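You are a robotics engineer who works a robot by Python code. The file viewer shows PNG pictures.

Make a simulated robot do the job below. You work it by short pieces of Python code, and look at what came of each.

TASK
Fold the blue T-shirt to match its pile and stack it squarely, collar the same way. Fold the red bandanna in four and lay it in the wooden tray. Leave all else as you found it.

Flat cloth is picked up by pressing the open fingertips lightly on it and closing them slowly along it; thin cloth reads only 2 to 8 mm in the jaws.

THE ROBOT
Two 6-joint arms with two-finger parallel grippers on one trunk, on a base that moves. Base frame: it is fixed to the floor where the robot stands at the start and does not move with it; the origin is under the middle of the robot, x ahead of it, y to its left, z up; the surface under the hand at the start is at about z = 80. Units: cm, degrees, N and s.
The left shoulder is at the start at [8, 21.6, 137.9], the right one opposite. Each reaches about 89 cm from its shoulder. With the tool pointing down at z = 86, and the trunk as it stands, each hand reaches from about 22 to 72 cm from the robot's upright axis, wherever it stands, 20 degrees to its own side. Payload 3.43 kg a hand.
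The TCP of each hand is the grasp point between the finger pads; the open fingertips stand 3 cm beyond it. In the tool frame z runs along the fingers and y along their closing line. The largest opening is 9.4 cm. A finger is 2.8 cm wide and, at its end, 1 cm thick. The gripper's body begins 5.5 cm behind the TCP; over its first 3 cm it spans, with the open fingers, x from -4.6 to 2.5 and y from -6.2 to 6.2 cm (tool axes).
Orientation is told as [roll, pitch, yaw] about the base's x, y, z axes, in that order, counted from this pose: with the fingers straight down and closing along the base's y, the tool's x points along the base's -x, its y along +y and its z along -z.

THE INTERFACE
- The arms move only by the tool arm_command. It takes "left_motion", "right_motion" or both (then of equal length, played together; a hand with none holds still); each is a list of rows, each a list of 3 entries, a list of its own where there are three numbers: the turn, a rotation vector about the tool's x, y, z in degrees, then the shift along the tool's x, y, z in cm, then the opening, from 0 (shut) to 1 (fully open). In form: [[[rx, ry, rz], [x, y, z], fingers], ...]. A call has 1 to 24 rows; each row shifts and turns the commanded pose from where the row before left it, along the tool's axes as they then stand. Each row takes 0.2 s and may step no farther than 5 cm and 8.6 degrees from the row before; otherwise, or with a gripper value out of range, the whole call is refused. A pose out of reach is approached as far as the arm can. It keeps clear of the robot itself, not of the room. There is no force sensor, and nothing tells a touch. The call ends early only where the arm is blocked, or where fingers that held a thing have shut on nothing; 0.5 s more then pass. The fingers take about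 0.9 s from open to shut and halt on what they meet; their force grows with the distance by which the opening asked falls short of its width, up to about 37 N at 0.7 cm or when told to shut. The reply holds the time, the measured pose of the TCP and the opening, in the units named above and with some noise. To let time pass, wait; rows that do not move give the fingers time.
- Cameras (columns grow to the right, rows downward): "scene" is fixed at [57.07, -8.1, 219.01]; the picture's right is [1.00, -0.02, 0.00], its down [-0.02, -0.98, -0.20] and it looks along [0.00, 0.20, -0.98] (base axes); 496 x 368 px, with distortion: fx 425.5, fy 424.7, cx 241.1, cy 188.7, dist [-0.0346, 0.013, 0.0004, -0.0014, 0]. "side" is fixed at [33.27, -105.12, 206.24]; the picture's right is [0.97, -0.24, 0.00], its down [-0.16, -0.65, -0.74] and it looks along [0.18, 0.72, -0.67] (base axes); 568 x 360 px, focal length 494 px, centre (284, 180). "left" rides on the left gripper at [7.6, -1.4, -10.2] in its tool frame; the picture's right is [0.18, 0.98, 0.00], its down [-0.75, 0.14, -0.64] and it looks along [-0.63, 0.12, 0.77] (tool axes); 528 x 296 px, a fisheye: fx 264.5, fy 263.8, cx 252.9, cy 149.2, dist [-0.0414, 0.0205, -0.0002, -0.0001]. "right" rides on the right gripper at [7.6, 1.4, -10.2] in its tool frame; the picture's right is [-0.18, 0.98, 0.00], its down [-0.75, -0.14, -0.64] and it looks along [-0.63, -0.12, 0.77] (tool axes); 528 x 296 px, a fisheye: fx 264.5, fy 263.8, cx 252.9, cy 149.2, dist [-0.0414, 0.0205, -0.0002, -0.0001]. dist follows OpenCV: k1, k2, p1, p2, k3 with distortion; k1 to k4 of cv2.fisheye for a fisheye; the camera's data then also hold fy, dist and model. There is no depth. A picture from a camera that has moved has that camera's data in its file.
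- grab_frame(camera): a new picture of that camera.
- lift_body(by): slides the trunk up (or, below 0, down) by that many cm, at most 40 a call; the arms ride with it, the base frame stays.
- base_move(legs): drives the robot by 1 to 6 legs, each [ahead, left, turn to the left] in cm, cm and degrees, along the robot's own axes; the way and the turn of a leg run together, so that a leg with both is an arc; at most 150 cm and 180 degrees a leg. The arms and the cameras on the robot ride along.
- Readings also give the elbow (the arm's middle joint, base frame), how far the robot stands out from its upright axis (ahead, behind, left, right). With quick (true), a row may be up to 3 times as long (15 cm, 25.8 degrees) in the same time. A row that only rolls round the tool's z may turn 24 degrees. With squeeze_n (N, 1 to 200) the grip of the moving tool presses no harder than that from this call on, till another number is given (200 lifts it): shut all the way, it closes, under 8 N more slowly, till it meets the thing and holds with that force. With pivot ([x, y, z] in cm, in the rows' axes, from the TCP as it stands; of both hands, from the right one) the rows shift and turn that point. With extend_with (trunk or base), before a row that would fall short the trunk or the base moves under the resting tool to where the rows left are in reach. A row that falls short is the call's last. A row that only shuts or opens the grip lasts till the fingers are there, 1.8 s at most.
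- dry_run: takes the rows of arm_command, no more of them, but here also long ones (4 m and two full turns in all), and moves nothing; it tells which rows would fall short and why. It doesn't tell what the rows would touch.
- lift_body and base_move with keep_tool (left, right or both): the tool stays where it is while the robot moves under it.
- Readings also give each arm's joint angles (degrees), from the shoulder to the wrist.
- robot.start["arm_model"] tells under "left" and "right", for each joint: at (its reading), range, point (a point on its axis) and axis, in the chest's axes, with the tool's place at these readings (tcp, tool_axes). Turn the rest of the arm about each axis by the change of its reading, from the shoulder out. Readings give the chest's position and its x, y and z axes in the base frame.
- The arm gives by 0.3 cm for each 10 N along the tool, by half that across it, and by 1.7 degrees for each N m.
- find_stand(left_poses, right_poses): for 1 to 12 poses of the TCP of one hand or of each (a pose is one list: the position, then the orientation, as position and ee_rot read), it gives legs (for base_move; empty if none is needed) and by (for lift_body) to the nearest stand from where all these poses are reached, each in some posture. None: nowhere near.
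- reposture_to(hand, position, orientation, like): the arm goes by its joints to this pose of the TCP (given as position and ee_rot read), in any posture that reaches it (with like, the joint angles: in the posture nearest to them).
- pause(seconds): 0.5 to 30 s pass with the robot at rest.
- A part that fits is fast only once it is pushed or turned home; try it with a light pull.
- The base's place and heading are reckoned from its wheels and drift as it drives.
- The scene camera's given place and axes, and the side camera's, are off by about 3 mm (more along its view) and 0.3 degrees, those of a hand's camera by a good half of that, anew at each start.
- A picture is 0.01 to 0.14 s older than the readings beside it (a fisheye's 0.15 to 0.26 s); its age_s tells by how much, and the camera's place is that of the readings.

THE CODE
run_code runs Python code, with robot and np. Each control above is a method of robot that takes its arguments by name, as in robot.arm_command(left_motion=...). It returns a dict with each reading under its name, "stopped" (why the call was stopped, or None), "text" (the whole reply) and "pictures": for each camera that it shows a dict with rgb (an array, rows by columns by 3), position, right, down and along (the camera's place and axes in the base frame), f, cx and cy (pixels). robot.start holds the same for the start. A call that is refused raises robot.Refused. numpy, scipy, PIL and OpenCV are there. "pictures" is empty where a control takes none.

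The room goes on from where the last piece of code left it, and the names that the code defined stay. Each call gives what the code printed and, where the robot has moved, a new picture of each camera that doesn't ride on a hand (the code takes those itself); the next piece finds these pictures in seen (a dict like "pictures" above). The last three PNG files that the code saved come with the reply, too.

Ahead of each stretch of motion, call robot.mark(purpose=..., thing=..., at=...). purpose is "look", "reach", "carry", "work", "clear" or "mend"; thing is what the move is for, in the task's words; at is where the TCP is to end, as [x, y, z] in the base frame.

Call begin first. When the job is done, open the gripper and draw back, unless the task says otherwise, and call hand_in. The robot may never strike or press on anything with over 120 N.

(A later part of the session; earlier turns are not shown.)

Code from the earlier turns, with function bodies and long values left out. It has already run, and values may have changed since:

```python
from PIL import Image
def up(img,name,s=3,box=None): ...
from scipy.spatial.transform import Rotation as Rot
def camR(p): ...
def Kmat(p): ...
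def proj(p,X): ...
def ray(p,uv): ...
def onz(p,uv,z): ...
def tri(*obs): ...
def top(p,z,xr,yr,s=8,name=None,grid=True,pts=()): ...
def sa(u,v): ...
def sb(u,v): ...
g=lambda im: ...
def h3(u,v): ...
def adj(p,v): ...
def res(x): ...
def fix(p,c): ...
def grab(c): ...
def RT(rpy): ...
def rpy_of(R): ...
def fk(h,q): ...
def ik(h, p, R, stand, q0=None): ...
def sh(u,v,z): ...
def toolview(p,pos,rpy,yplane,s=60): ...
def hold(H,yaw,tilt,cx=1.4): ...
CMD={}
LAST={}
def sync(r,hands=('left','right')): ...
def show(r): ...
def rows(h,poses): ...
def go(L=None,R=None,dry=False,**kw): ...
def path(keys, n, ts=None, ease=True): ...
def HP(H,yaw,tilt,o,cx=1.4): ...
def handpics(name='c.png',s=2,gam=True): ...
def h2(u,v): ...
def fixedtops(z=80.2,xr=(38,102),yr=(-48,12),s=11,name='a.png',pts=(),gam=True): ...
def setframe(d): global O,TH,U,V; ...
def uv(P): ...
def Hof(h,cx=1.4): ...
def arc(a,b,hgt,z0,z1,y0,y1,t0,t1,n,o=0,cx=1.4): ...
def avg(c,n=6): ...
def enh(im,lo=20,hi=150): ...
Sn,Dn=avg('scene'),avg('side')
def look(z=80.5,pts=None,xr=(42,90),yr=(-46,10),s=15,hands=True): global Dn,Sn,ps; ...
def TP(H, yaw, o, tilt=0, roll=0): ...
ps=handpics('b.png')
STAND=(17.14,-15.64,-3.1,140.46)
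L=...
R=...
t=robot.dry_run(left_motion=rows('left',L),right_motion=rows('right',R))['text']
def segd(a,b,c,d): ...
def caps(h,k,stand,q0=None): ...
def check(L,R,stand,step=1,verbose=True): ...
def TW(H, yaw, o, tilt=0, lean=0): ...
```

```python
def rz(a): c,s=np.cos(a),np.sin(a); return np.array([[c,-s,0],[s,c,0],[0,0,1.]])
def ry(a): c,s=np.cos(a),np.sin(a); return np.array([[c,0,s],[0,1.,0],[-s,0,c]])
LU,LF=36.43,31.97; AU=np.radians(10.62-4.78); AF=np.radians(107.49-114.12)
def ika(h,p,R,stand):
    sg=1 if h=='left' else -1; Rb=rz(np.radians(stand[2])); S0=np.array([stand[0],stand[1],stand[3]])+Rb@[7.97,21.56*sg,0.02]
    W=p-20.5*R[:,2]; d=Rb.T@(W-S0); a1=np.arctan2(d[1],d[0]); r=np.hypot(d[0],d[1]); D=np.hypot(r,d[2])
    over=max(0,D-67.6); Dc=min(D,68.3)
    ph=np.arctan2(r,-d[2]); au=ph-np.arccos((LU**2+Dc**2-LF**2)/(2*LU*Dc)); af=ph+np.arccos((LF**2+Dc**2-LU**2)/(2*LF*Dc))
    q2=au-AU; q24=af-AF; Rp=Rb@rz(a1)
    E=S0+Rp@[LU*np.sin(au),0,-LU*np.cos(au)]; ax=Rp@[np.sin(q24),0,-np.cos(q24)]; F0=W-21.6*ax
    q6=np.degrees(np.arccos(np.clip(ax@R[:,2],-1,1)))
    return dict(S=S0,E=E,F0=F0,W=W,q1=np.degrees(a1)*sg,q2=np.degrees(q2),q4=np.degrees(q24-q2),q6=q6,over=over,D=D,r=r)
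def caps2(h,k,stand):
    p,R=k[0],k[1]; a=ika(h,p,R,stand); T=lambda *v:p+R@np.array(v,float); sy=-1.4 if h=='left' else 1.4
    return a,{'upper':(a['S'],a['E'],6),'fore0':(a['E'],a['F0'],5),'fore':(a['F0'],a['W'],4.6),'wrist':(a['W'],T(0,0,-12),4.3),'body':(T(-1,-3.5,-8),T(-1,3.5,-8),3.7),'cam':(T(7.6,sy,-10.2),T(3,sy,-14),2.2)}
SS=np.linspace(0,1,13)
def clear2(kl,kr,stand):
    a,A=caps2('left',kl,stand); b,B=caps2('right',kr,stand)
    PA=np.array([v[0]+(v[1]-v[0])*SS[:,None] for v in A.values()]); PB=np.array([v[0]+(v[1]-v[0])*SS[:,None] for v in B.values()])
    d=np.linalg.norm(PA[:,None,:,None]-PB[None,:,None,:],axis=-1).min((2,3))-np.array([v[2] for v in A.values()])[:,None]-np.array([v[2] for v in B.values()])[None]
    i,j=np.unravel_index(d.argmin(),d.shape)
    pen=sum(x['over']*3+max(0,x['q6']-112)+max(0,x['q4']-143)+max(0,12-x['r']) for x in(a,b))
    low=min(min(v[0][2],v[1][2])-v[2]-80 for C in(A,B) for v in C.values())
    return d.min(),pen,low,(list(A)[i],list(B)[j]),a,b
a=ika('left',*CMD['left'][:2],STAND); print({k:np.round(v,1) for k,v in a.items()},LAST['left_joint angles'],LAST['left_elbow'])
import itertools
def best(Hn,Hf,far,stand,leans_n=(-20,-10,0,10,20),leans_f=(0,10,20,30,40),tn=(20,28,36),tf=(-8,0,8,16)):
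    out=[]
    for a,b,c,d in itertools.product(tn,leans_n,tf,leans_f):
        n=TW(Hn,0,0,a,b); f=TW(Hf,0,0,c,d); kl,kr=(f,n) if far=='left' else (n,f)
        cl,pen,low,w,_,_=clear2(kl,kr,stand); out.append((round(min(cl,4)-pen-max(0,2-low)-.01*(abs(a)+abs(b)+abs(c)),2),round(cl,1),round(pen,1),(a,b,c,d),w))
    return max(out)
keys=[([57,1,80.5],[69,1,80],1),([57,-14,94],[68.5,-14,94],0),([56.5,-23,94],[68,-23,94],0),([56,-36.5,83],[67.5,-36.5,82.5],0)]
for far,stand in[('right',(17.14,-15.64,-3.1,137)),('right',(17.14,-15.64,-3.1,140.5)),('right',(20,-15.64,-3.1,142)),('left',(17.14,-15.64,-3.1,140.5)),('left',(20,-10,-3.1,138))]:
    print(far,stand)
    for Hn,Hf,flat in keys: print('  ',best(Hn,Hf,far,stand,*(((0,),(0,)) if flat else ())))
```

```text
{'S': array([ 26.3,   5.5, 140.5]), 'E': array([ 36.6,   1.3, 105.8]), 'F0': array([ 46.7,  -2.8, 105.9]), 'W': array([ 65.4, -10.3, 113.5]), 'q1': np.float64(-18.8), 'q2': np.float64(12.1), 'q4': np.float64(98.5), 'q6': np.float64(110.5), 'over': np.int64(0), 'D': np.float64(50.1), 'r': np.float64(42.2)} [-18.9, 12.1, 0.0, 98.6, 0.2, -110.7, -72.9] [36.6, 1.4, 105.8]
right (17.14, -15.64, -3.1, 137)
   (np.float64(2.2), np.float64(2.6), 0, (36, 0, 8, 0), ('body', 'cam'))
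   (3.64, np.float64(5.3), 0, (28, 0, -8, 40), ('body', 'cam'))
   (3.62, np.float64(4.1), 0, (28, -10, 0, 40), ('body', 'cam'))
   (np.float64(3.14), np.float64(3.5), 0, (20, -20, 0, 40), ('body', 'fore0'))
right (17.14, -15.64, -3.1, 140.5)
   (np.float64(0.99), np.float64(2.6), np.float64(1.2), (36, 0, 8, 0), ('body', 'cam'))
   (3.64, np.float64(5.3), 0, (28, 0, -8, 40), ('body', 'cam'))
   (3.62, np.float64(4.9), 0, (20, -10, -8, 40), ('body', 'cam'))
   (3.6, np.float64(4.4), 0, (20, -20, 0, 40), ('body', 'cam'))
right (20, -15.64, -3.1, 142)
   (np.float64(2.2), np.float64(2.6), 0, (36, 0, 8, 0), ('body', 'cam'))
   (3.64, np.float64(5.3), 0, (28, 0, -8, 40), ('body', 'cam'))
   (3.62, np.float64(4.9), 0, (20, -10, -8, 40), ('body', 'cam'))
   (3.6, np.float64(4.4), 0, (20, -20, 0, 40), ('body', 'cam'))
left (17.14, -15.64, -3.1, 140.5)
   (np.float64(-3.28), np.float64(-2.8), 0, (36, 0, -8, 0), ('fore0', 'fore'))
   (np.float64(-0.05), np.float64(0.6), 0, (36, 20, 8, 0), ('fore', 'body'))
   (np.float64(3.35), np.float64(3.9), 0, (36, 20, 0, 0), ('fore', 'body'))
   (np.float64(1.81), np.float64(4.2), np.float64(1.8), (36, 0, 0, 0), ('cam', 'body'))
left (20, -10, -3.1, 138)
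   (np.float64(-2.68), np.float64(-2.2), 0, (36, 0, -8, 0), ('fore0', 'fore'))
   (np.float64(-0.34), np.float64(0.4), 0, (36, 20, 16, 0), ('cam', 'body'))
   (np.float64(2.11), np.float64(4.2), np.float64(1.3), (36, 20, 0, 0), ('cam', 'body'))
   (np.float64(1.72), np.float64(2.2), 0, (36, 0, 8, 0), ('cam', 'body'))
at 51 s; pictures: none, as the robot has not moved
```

```python
def chk(L,R,stand):
    v=[clear2(a,b,stand) for a,b in zip(L,R)]
    print('clear',[round(float(x[0]),1) for x in v],'pen',round(max(x[1] for x in v),1),'low',round(min(x[2] for x in v),1),min(v,key=lambda x:x[0])[3])
def ok(L=None,R=None):
    a={}
    if L: a['left_motion']=rows('left',L)
    if R: a['right_motion']=rows('right',R)
    mx=max(max(np.linalg.norm(x[0])/8.6,np.linalg.norm(x[1])/5) for v in a.values() for x in v)
    t=robot.dry_run(**a)['text']; print(t,'step',round(mx,2)); return 'every row' in t and mx<1
pN=np.array([57.6,0.8]); pF=np.array([68.9,0.6])
L=path([CMD['left'],TW([59,-3,89.5],-35,4,12),TW([*pN,87.1],8,4,24)],18,ts=[0,.55,1]); R=path([CMD['right'],TW([68,-20,88.5],25,4,2),TW([*pF,86.5],-10,4,2)],18,ts=[0,.5,1])
chk(L,R,STAND)
if ok(L,R):
    robot.mark(purpose='reach',thing='blue T-shirt: both shoulders',at=[68.9,0.6,83])
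    r=go(L,R)
    r=robot.lift_body(by=-3.5); sync(r); show(r); STAND=(17.14,-15.64,-3.1,r['chest position'][2])
    look(xr=(36,84))
    a=top(ps['left'],80.3,(50,74),(-10,10),28,pts=[pN]); b=top(ps['right'],80.3,(54,78),(-10,10),28,pts=[pF]); Image.fromarray(g(np.hstack([a,b]))).save('b.png')
```

```text
clear [15.9, 14.9, 13.8, 12.7, 11.6, 10.7, 9.8, 9.0, 8.2, 7.4, 5.9, 3.6, 1.7, 0.6, 0.5, 0.8, 1.3, 1.8] pen 0 low 13.8 ('body', 'cam')
every row is in reach step 0.92
t 54.6 stopped None base [17.13, -15.63, -3.4] chest z 140.46
  left [56.37, 0.62, 89.77] [0.0, -24.0, 7.9] open 3.95 err [-0.02 -0.01 -0.07] q [-12.5, -20.2, 0.0, 122.8, -9.5, -80.5, 23.2]
  right [68.77, 0.68, 89.52] [-0.1, -2.2, -10.3] open 4.17 err [-0.03  0.06  0.02] q [-44.0, 42.1, 0.0, 43.7, -1.8, -84.5, 51.4]
t 55.6 stopped None base [17.13, -15.63, -3.4] chest z 136.99
  left [56.32, 0.62, 86.36] [0.0, -24.0, 7.8] open 3.95 err [0. 0. 0.] q [-12.5, -20.3, 0.0, 123.0, -9.4, -80.5, 23.0]
  right [68.78, 0.62, 86.11] [0.0, -2.2, -10.2] open 4.17 err [0. 0. 0.] q [-44.0, 42.0, 0.0, 43.9, -1.7, -84.6, 51.3]
at 56 s; pictures: scene, side, a.png, c.png, b.png
```

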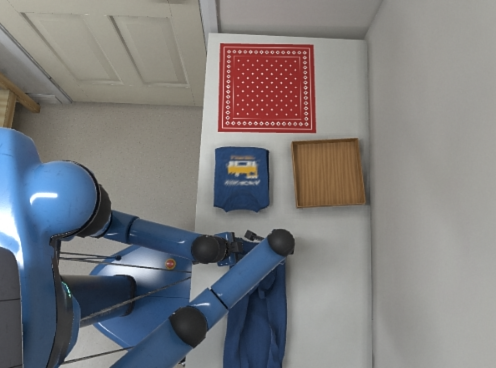

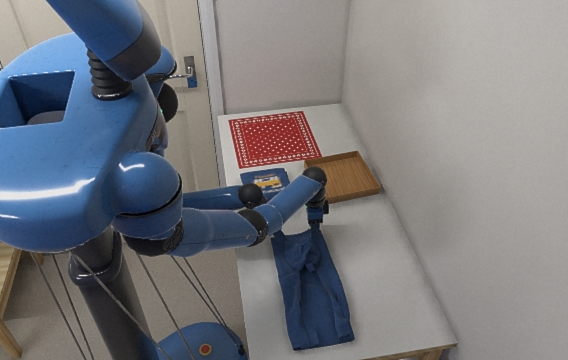

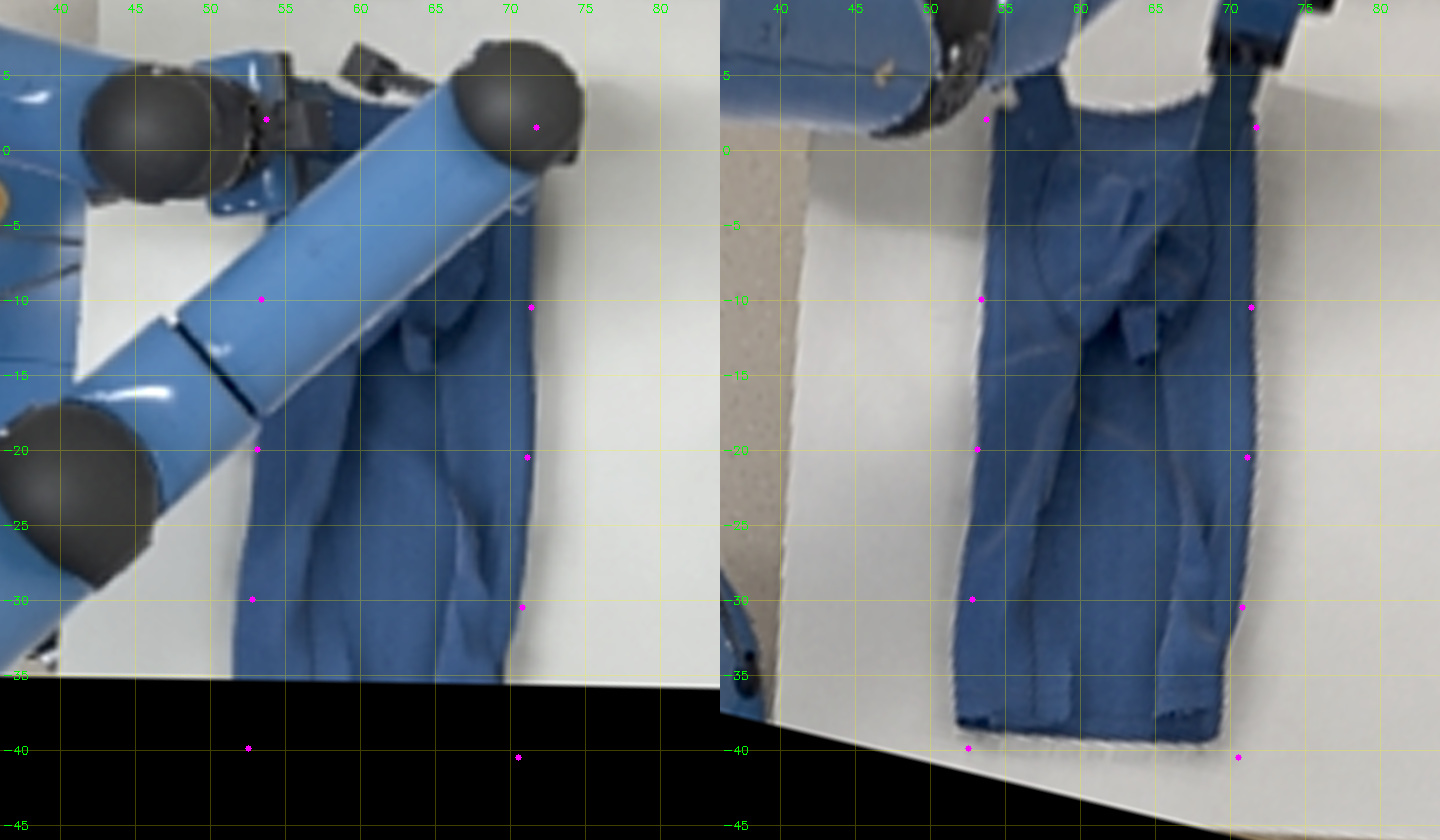

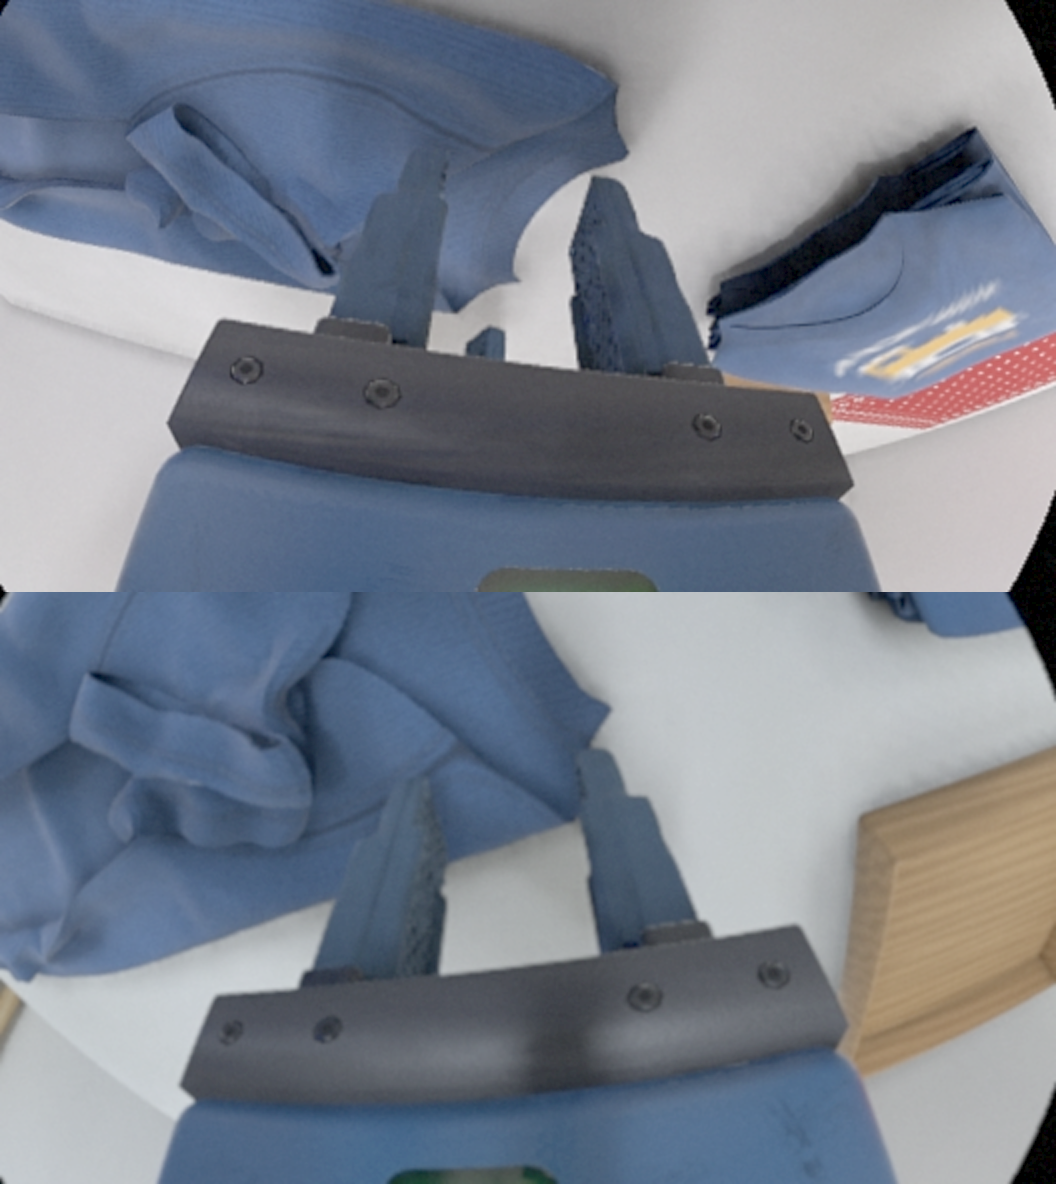

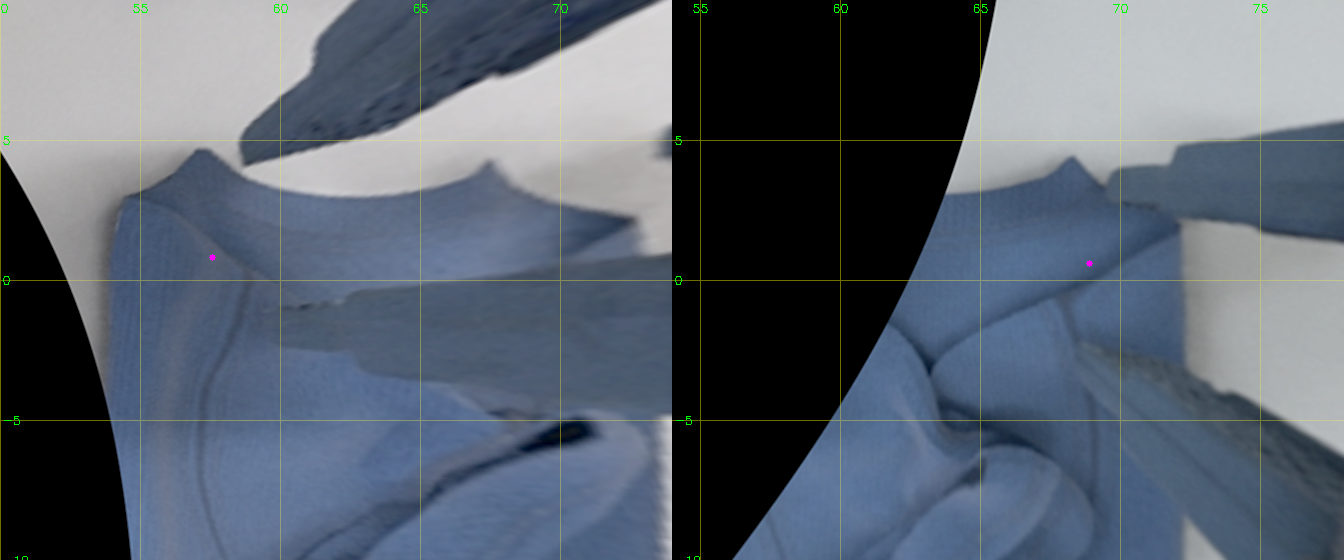

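```python
pN=np.array([57.55,1.0]); pF=np.array([69.1,0.7]); dN=np.array([-.139,.99]); dF=np.array([.174,.985])
L=path([CMD['left'],TW([*pN,80.62],8,4,24)],4); R=path([CMD['right'],TW([*pF,80.1],-10,4,2)],4)
L+=path([L[-1],TW([*(pN-1.4*dN),80.62],8,0,24)],10,ease=False); R+=path([R[-1],TW([*(pF-1.4*dF),80.1],-10,0,2)],10,ease=False)
L+=[L[-1]]; R+=[R[-1]]
chk(L,R,STAND)
if ok(L,R):
    r=go(L,R); look(xr=(36,84))
```

```text
clear [1.9, 2.0, 2.0, 2.1, 2.0, 2.0, 1.9, 1.9, 1.9, 1.8, 1.8, 1.7, 1.7, 1.7, 1.7] pen 0 low 7.4 ('body', 'cam')
every row is in reach step 0.18
t 58.8 stopped None base [17.13, -15.63, -3.3] chest z 136.99
  left [56.57, -0.52, 83.65] [-0.3, -24.2, 8.5] open 0.27 err [0.03 0.04 0.29] q [-15.0, -19.6, 0.0, 117.5, -10.5, -76.2, 27.0]
  right [68.86, -0.5, 83.48] [0.2, -2.1, -10.0] open 0.41 err [0.11 0.16 0.38] q [-42.9, 41.9, 0.0, 39.3, -1.5, -79.6, 50.2]
at 59 s; pictures: scene, side, a.png, c.png
```

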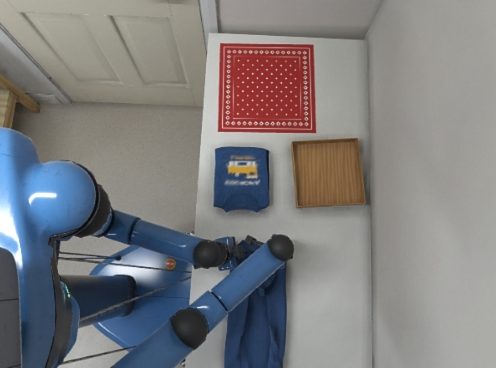

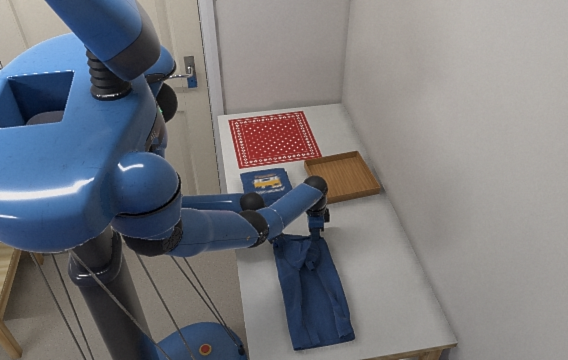

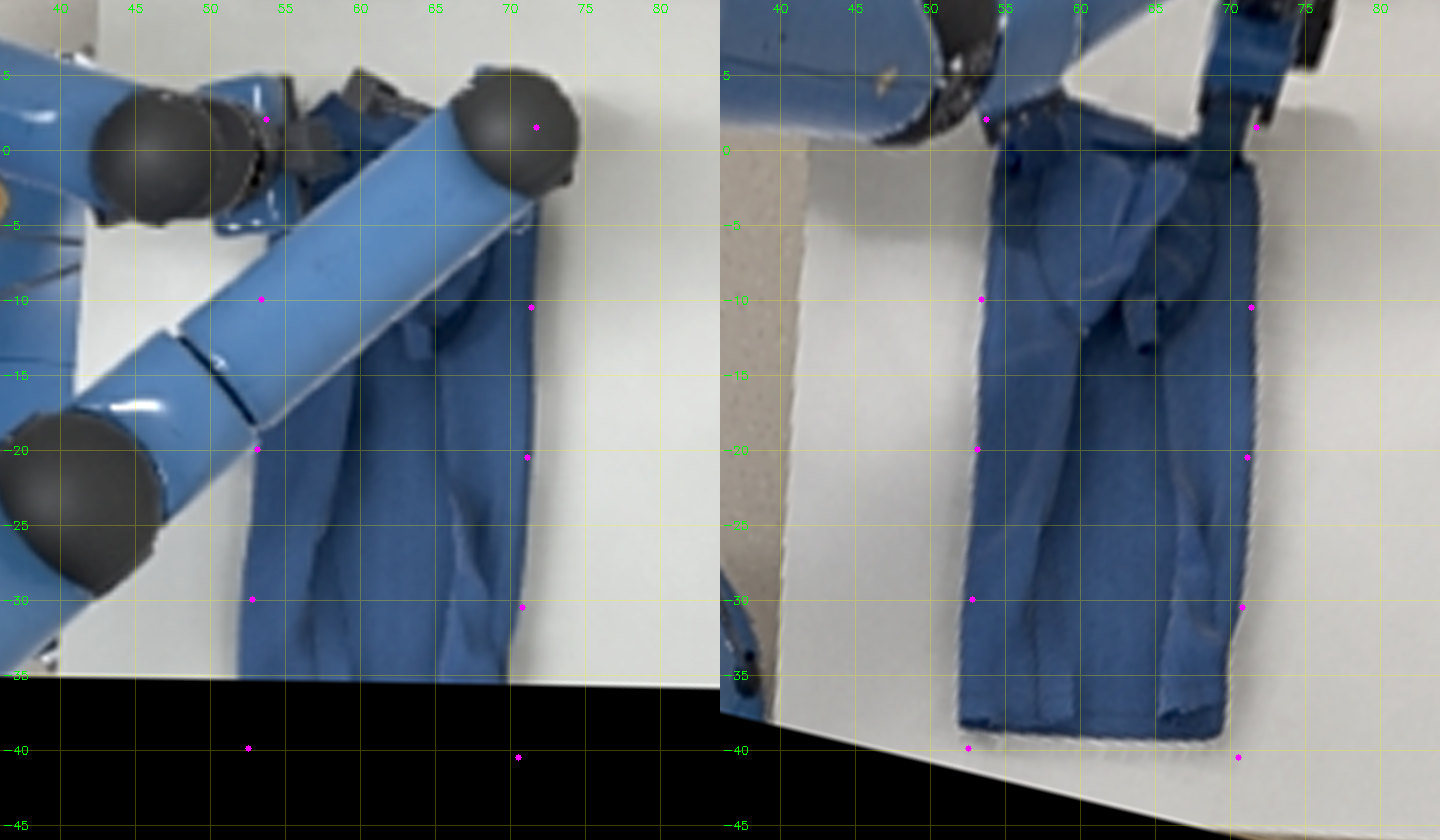

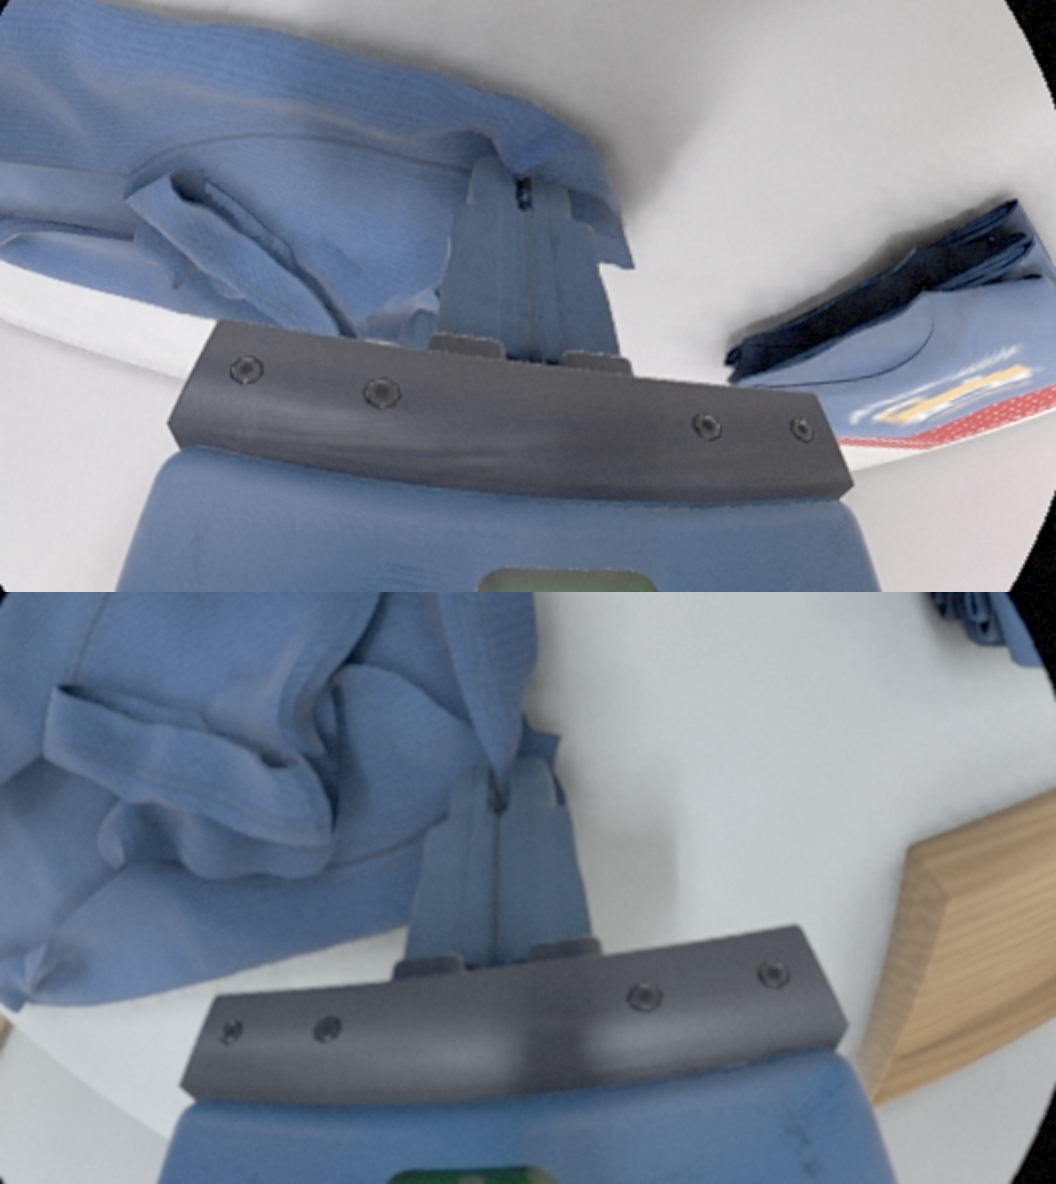

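```python
up(enh(avg('left')['rgb'],10,170),'b.png',7,(170,20,360,150)); up(enh(avg('right')['rgb'],10,170),'c.png',6,(140,0,340,130))
```

```text
at 59 s; pictures: b.png, c.png
```

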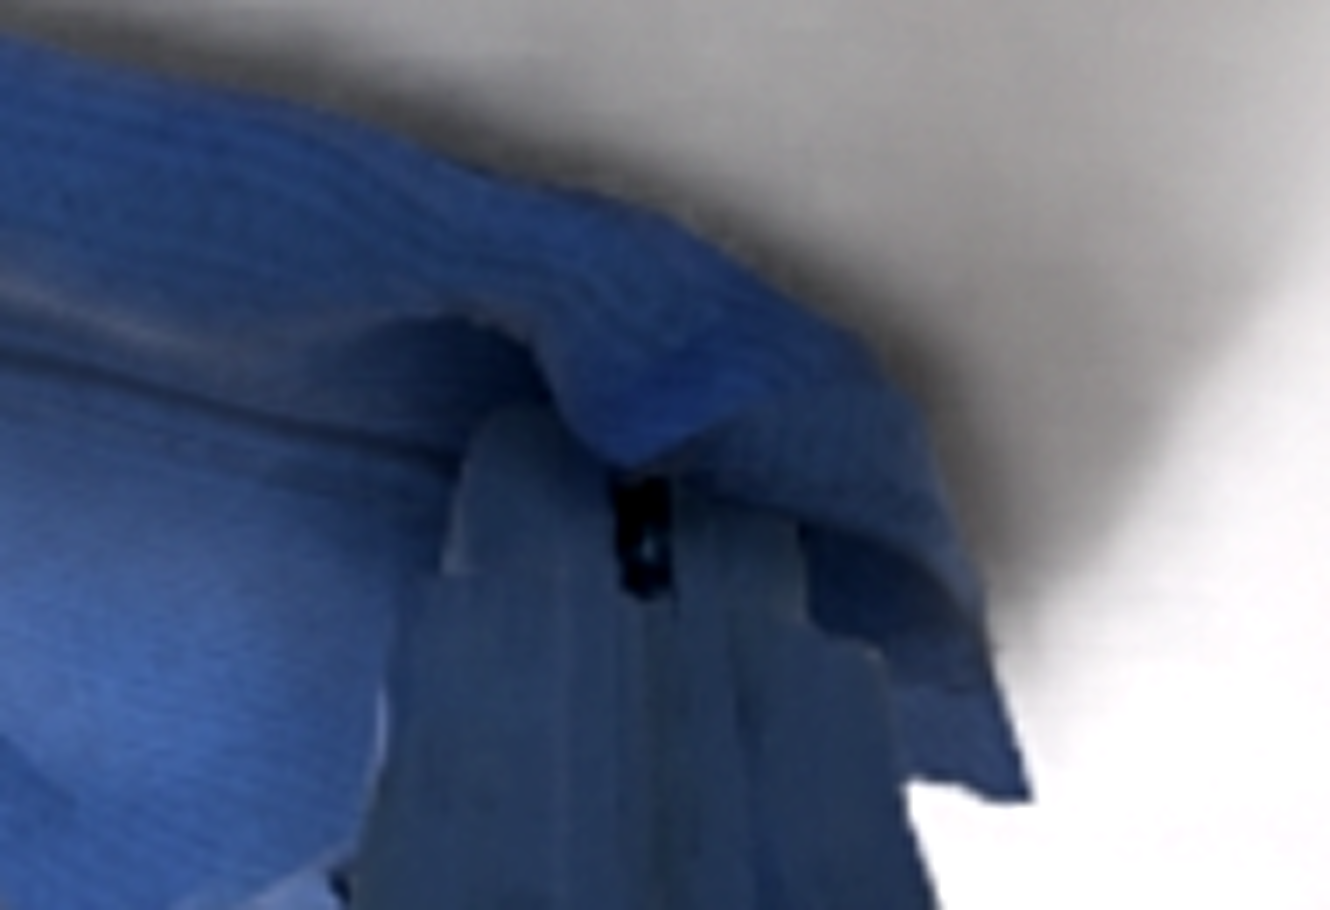

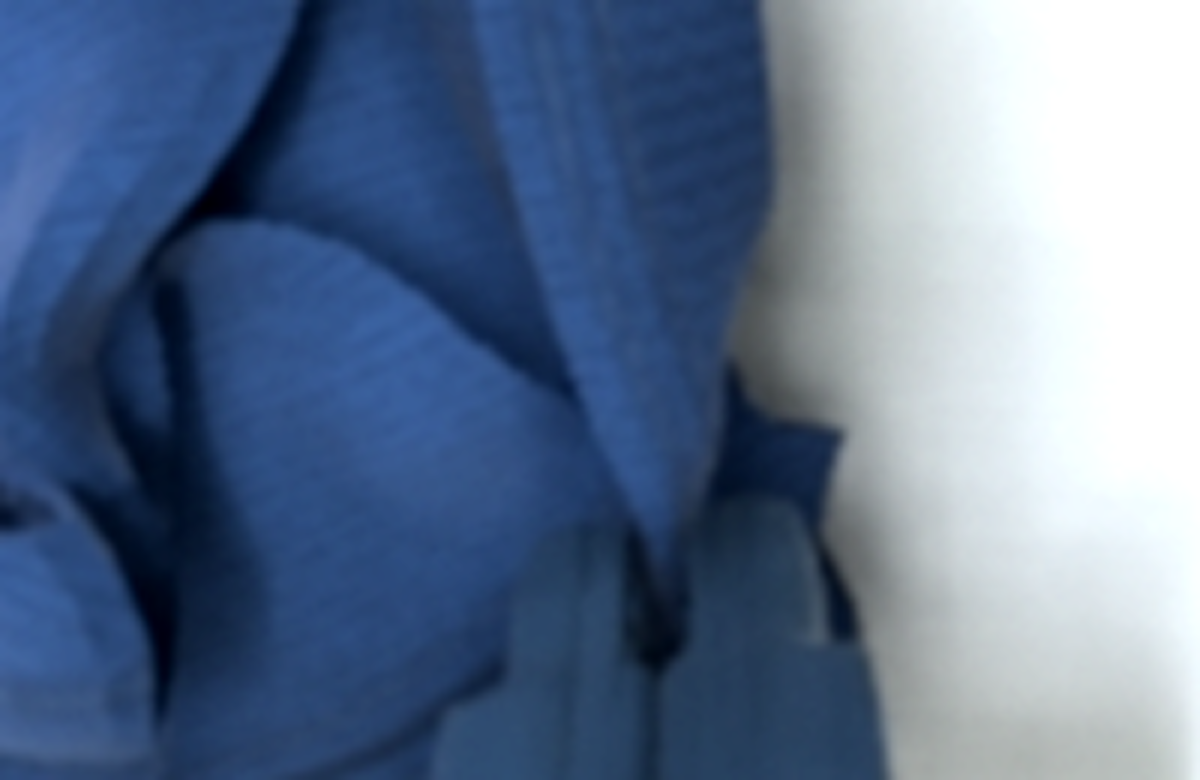

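```python
pl=grab('left')
for uv_ in[(317,134),(310,108),(299,132)]: print(onz(pl,uv_,80.3).round(1))
pN=np.array([58.2,0.6])
L=path([CMD['left'],TW([*(pN-.3*dN),81.6],8,3.2,22,-3),TW([*pN,81.4],8,4,21,-5),TW([*pN,80.42],8,4,21,-5)],8,ts=[0,.5,.7,1],ease=False)
robot.mark(purpose='mend',thing='blue T-shirt: pinch the near shoulder anew',at=L[-1][0].round(1).tolist())
chk(L,[CMD['right']]*len(L),STAND)
if ok(L):
    r=go(L); ps=handpics(); up(enh(avg('left')['rgb'],10,170),'b.png',6,(150,20,380,150))
```

```text
[60.1  5.2 80.3]
[57.4  3.2 80.3]
[60.4  3.9 80.3]
clear [1.2, 0.9, 0.6, 0.4, 0.3, 0.2, 0.3, 0.4] pen 0 low 7.0 ('body', 'cam')
every row is in reach step 0.17
t 60.7 stopped None base [17.13, -15.63, -3.3] chest z 137.01
  left [57.13, 0.7, 83.64] [-5.1, -20.5, 10.0] open 4.05 err [-0.01  0.    0.42] q [-7.1, -18.3, 0.0, 117.2, -2.1, -78.1, 19.2]
  right [68.84, -0.55, 83.49] [0.3, -2.2, -10.0] open 0.41 err [0.09 0.11 0.39] q [-42.9, 41.9, 0.0, 39.2, -1.5, -79.5, 50.2]
at 61 s; pictures: scene, side, c.png, b.png
```

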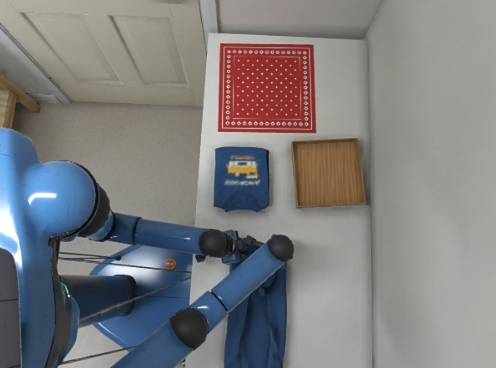

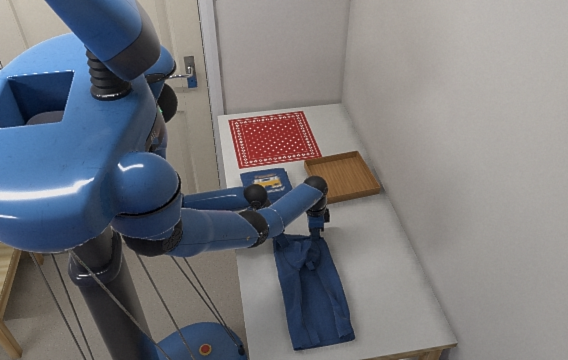

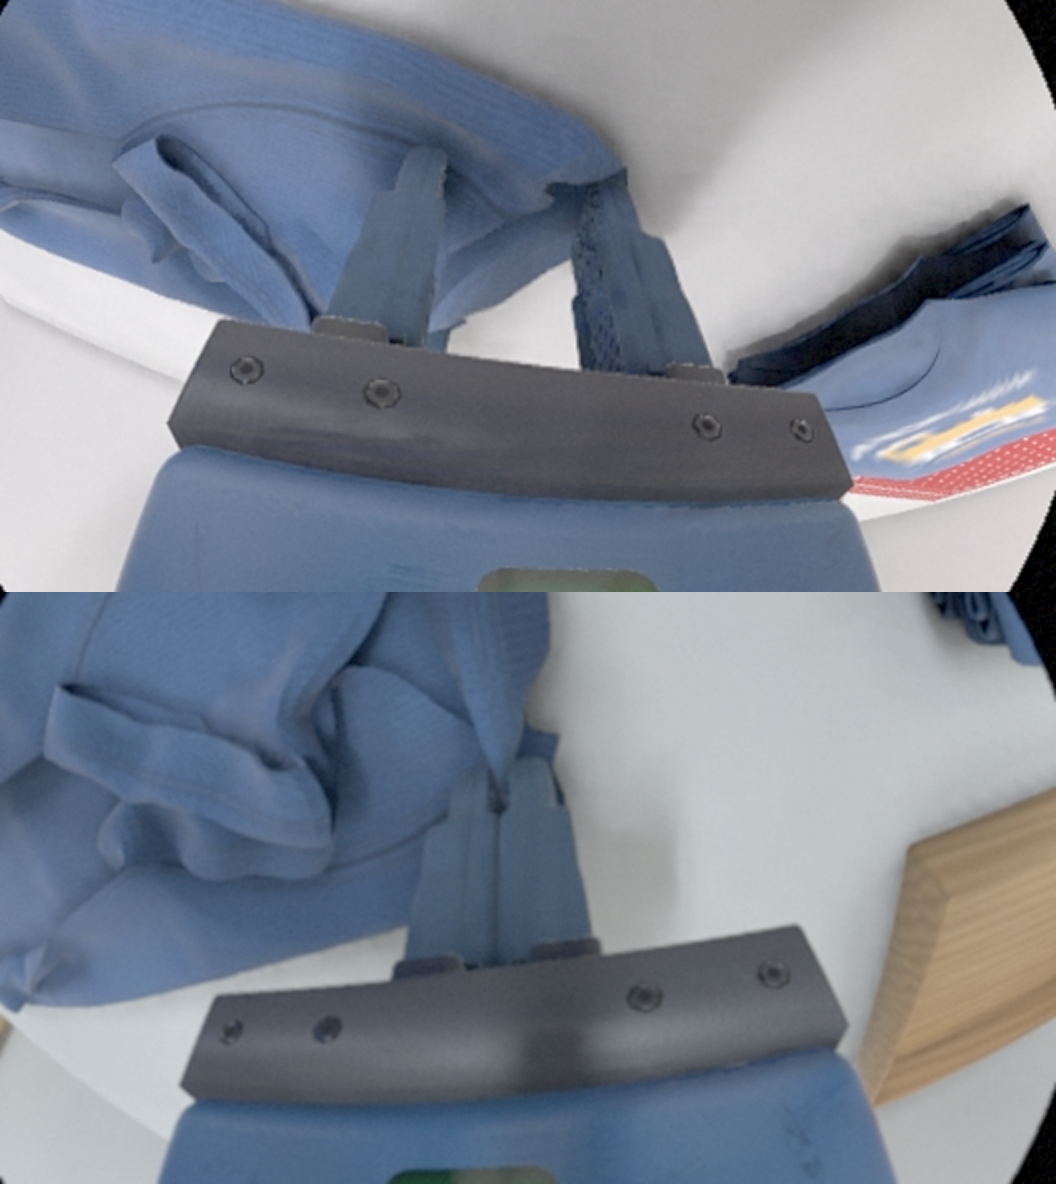

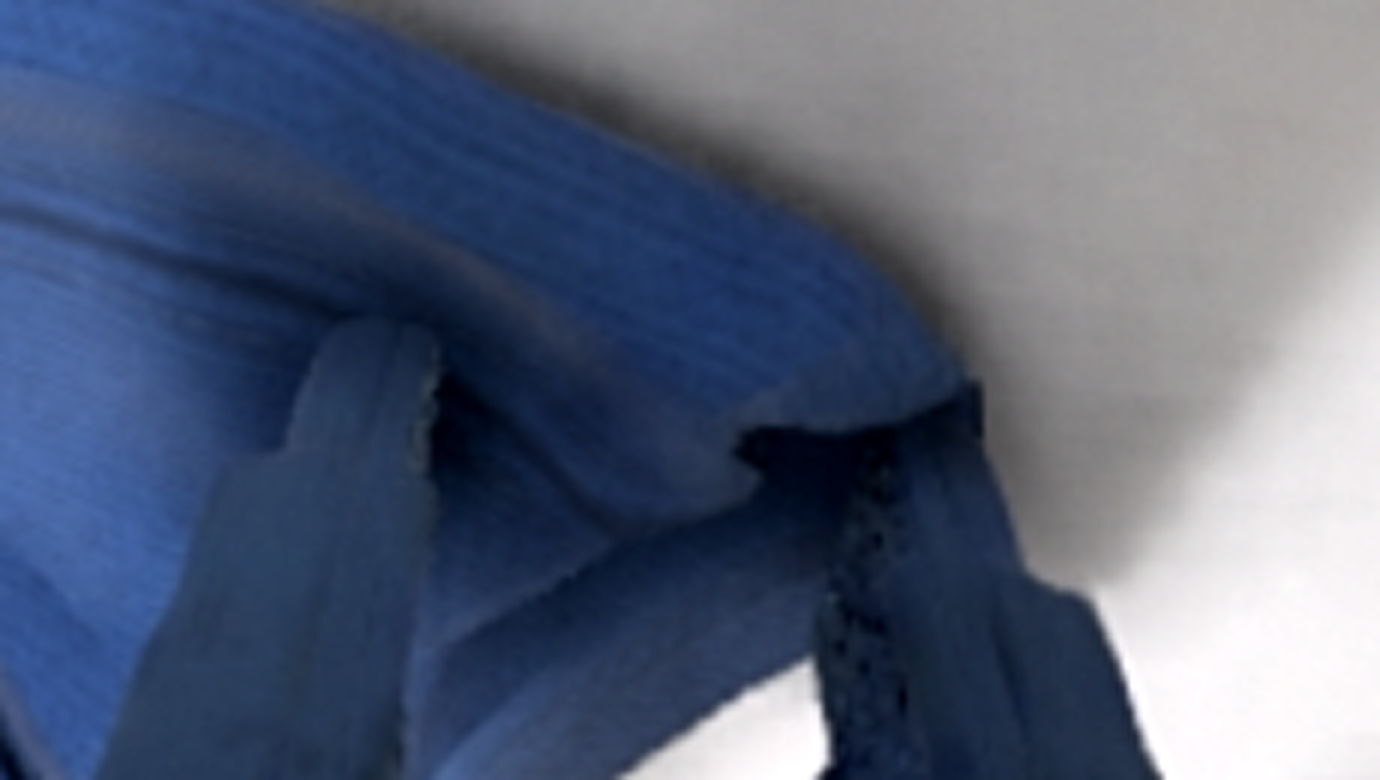

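```python
L=path([CMD['left'],TW([*(pN-1.3*dN),80.45],8,0,21,-4)],10,ease=False); L+=[L[-1]]
r=go(L); ps=handpics(); up(enh(avg('left')['rgb'],10,170),'b.png',6,(150,20,380,150))
```

```text
t 63.0 stopped None base [17.13, -15.63, -3.3] chest z 137.0
  left [57.4, -0.48, 83.6] [-4.6, -20.9, 9.8] open 0.34 err [0.08 0.16 0.35] q [-10.3, -17.6, 0.0, 116.6, -3.9, -78.1, 22.5]
  right [68.86, -0.53, 83.48] [0.2, -2.1, -10.0] open 0.41 err [0.11 0.13 0.38] q [-42.9, 41.9, 0.0, 39.2, -1.5, -79.6, 50.2]
at 63 s; pictures: scene, side, c.png, b.png
```

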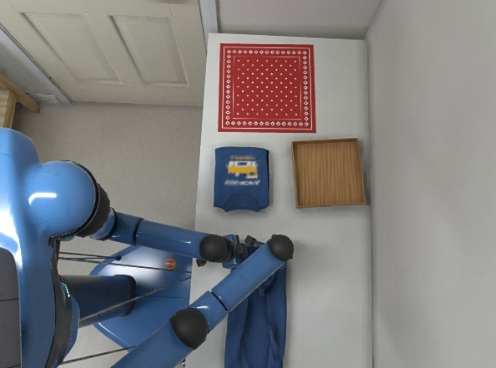

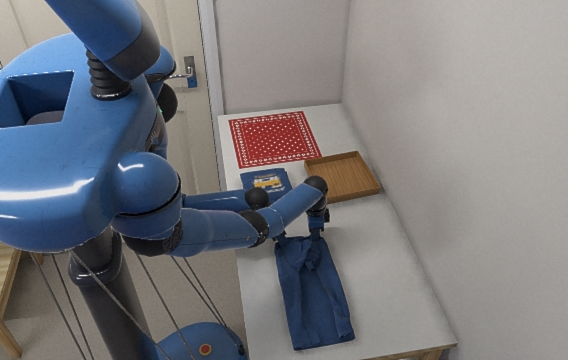

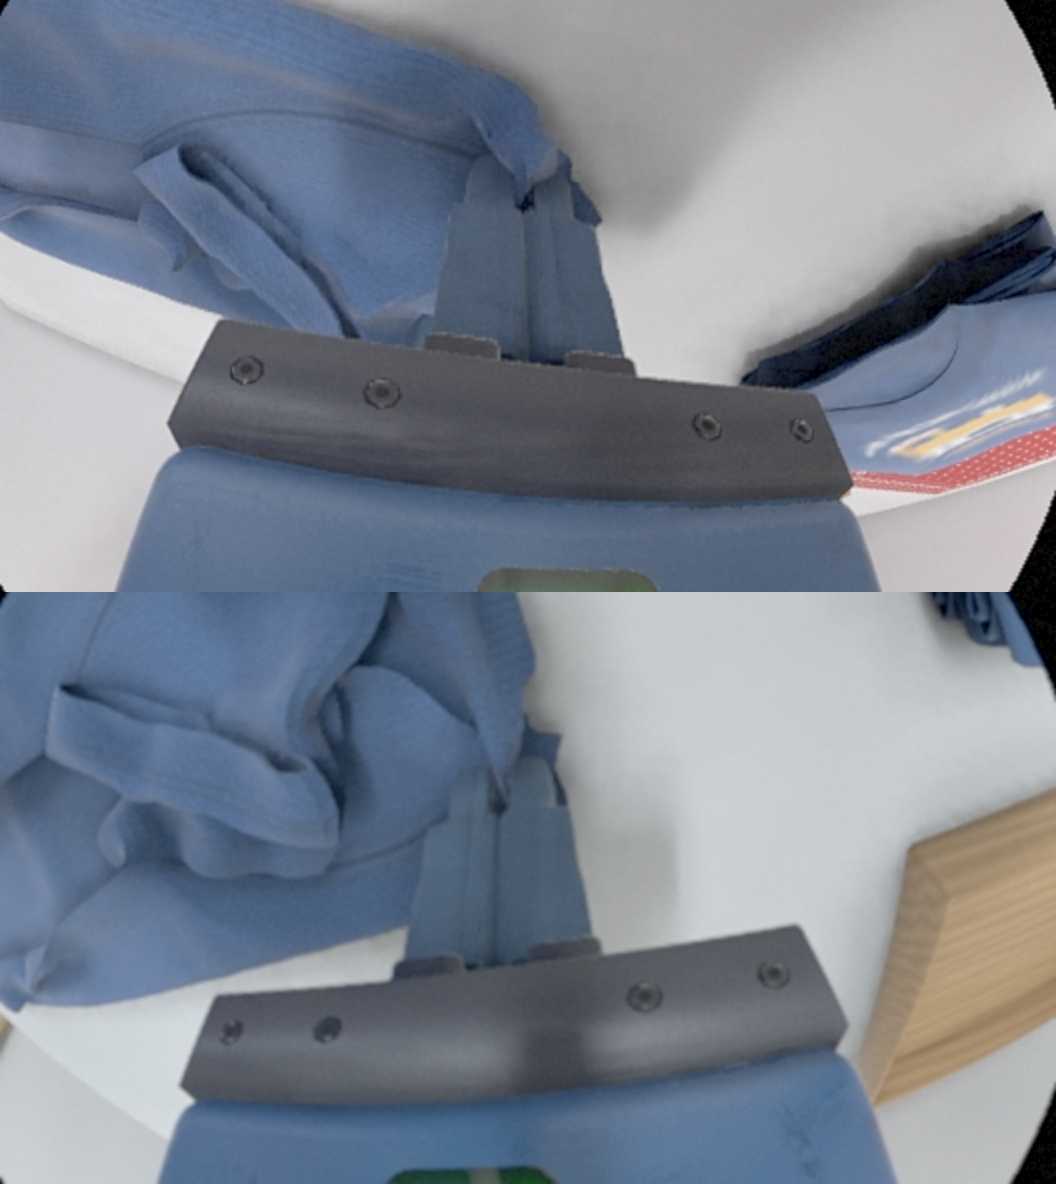

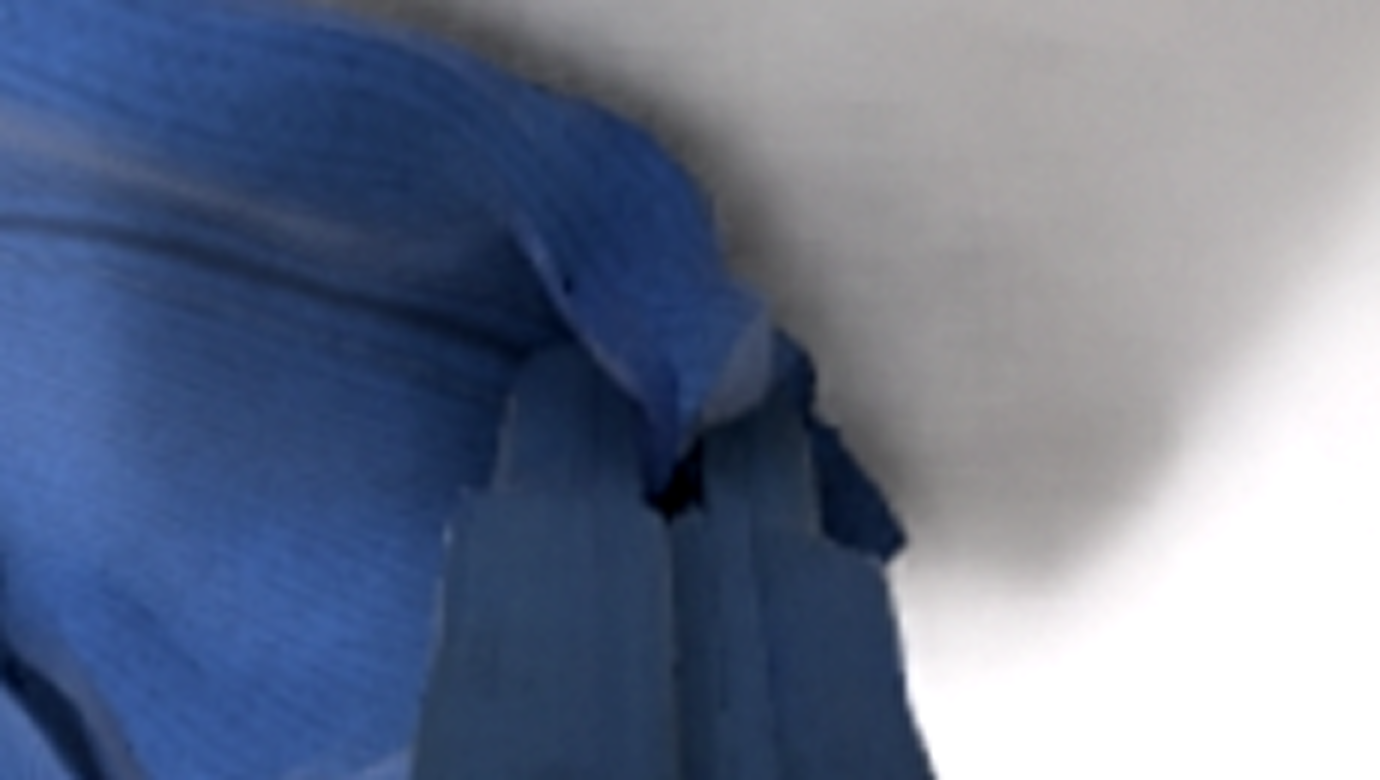

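```python
L=path([CMD['left'],TW([58.2,-3,83.8],7,0,24,-4),TW([57.9,-14,94],2,0,28,-6),TW([57.4,-22.5,94.5],0,0,28,-12)],18,ts=[0,.16,.7,1])
R=path([CMD['right'],TW([68.8,-3,83.3],-9,0,1,6),TW([68.5,-14,93.6],-4,0,-2,32),TW([68.0,-22.5,94],0,0,0,40)],18,ts=[0,.16,.7,1])
chk(L,R,STAND)
if ok(L,R):
    robot.mark(purpose='work',thing='blue T-shirt: fold the collar end onto the hem',at=[67,-37,85])
    r=go(L,R); look(xr=(36,84)); up(Dn['rgb'],'b.png',6,(240,200,400,360))
```

```text
clear [0.6, 0.8, 1.0, 1.2, 1.2, 1.3, 1.4, 1.4, 1.5, 1.8, 2.1, 2.5, 2.7, 2.9, 3.1, 3.3, 3.4, 3.6] pen 0 low 7.8 ('body', 'cam')
every row is in reach step 0.45
t 67.2 stopped None base [17.13, -15.64, -3.3] chest z 136.99
  left [56.15, -21.93, 97.12] [-13.5, -27.2, 6.3] open 0.34 err [0.16 0.02 0.03] q [-46.3, -1.7, 0.0, 124.8, -13.6, -95.7, 47.7]
  right [68.03, -24.4, 96.28] [39.8, 0.1, -0.1] open 0.36 err [ 0.03  0.03 -0.02] q [-3.1, 15.8, 0.0, 97.1, 42.1, -107.3, 15.3]
at 68 s; pictures: scene, side, a.png, c.png, b.png
```

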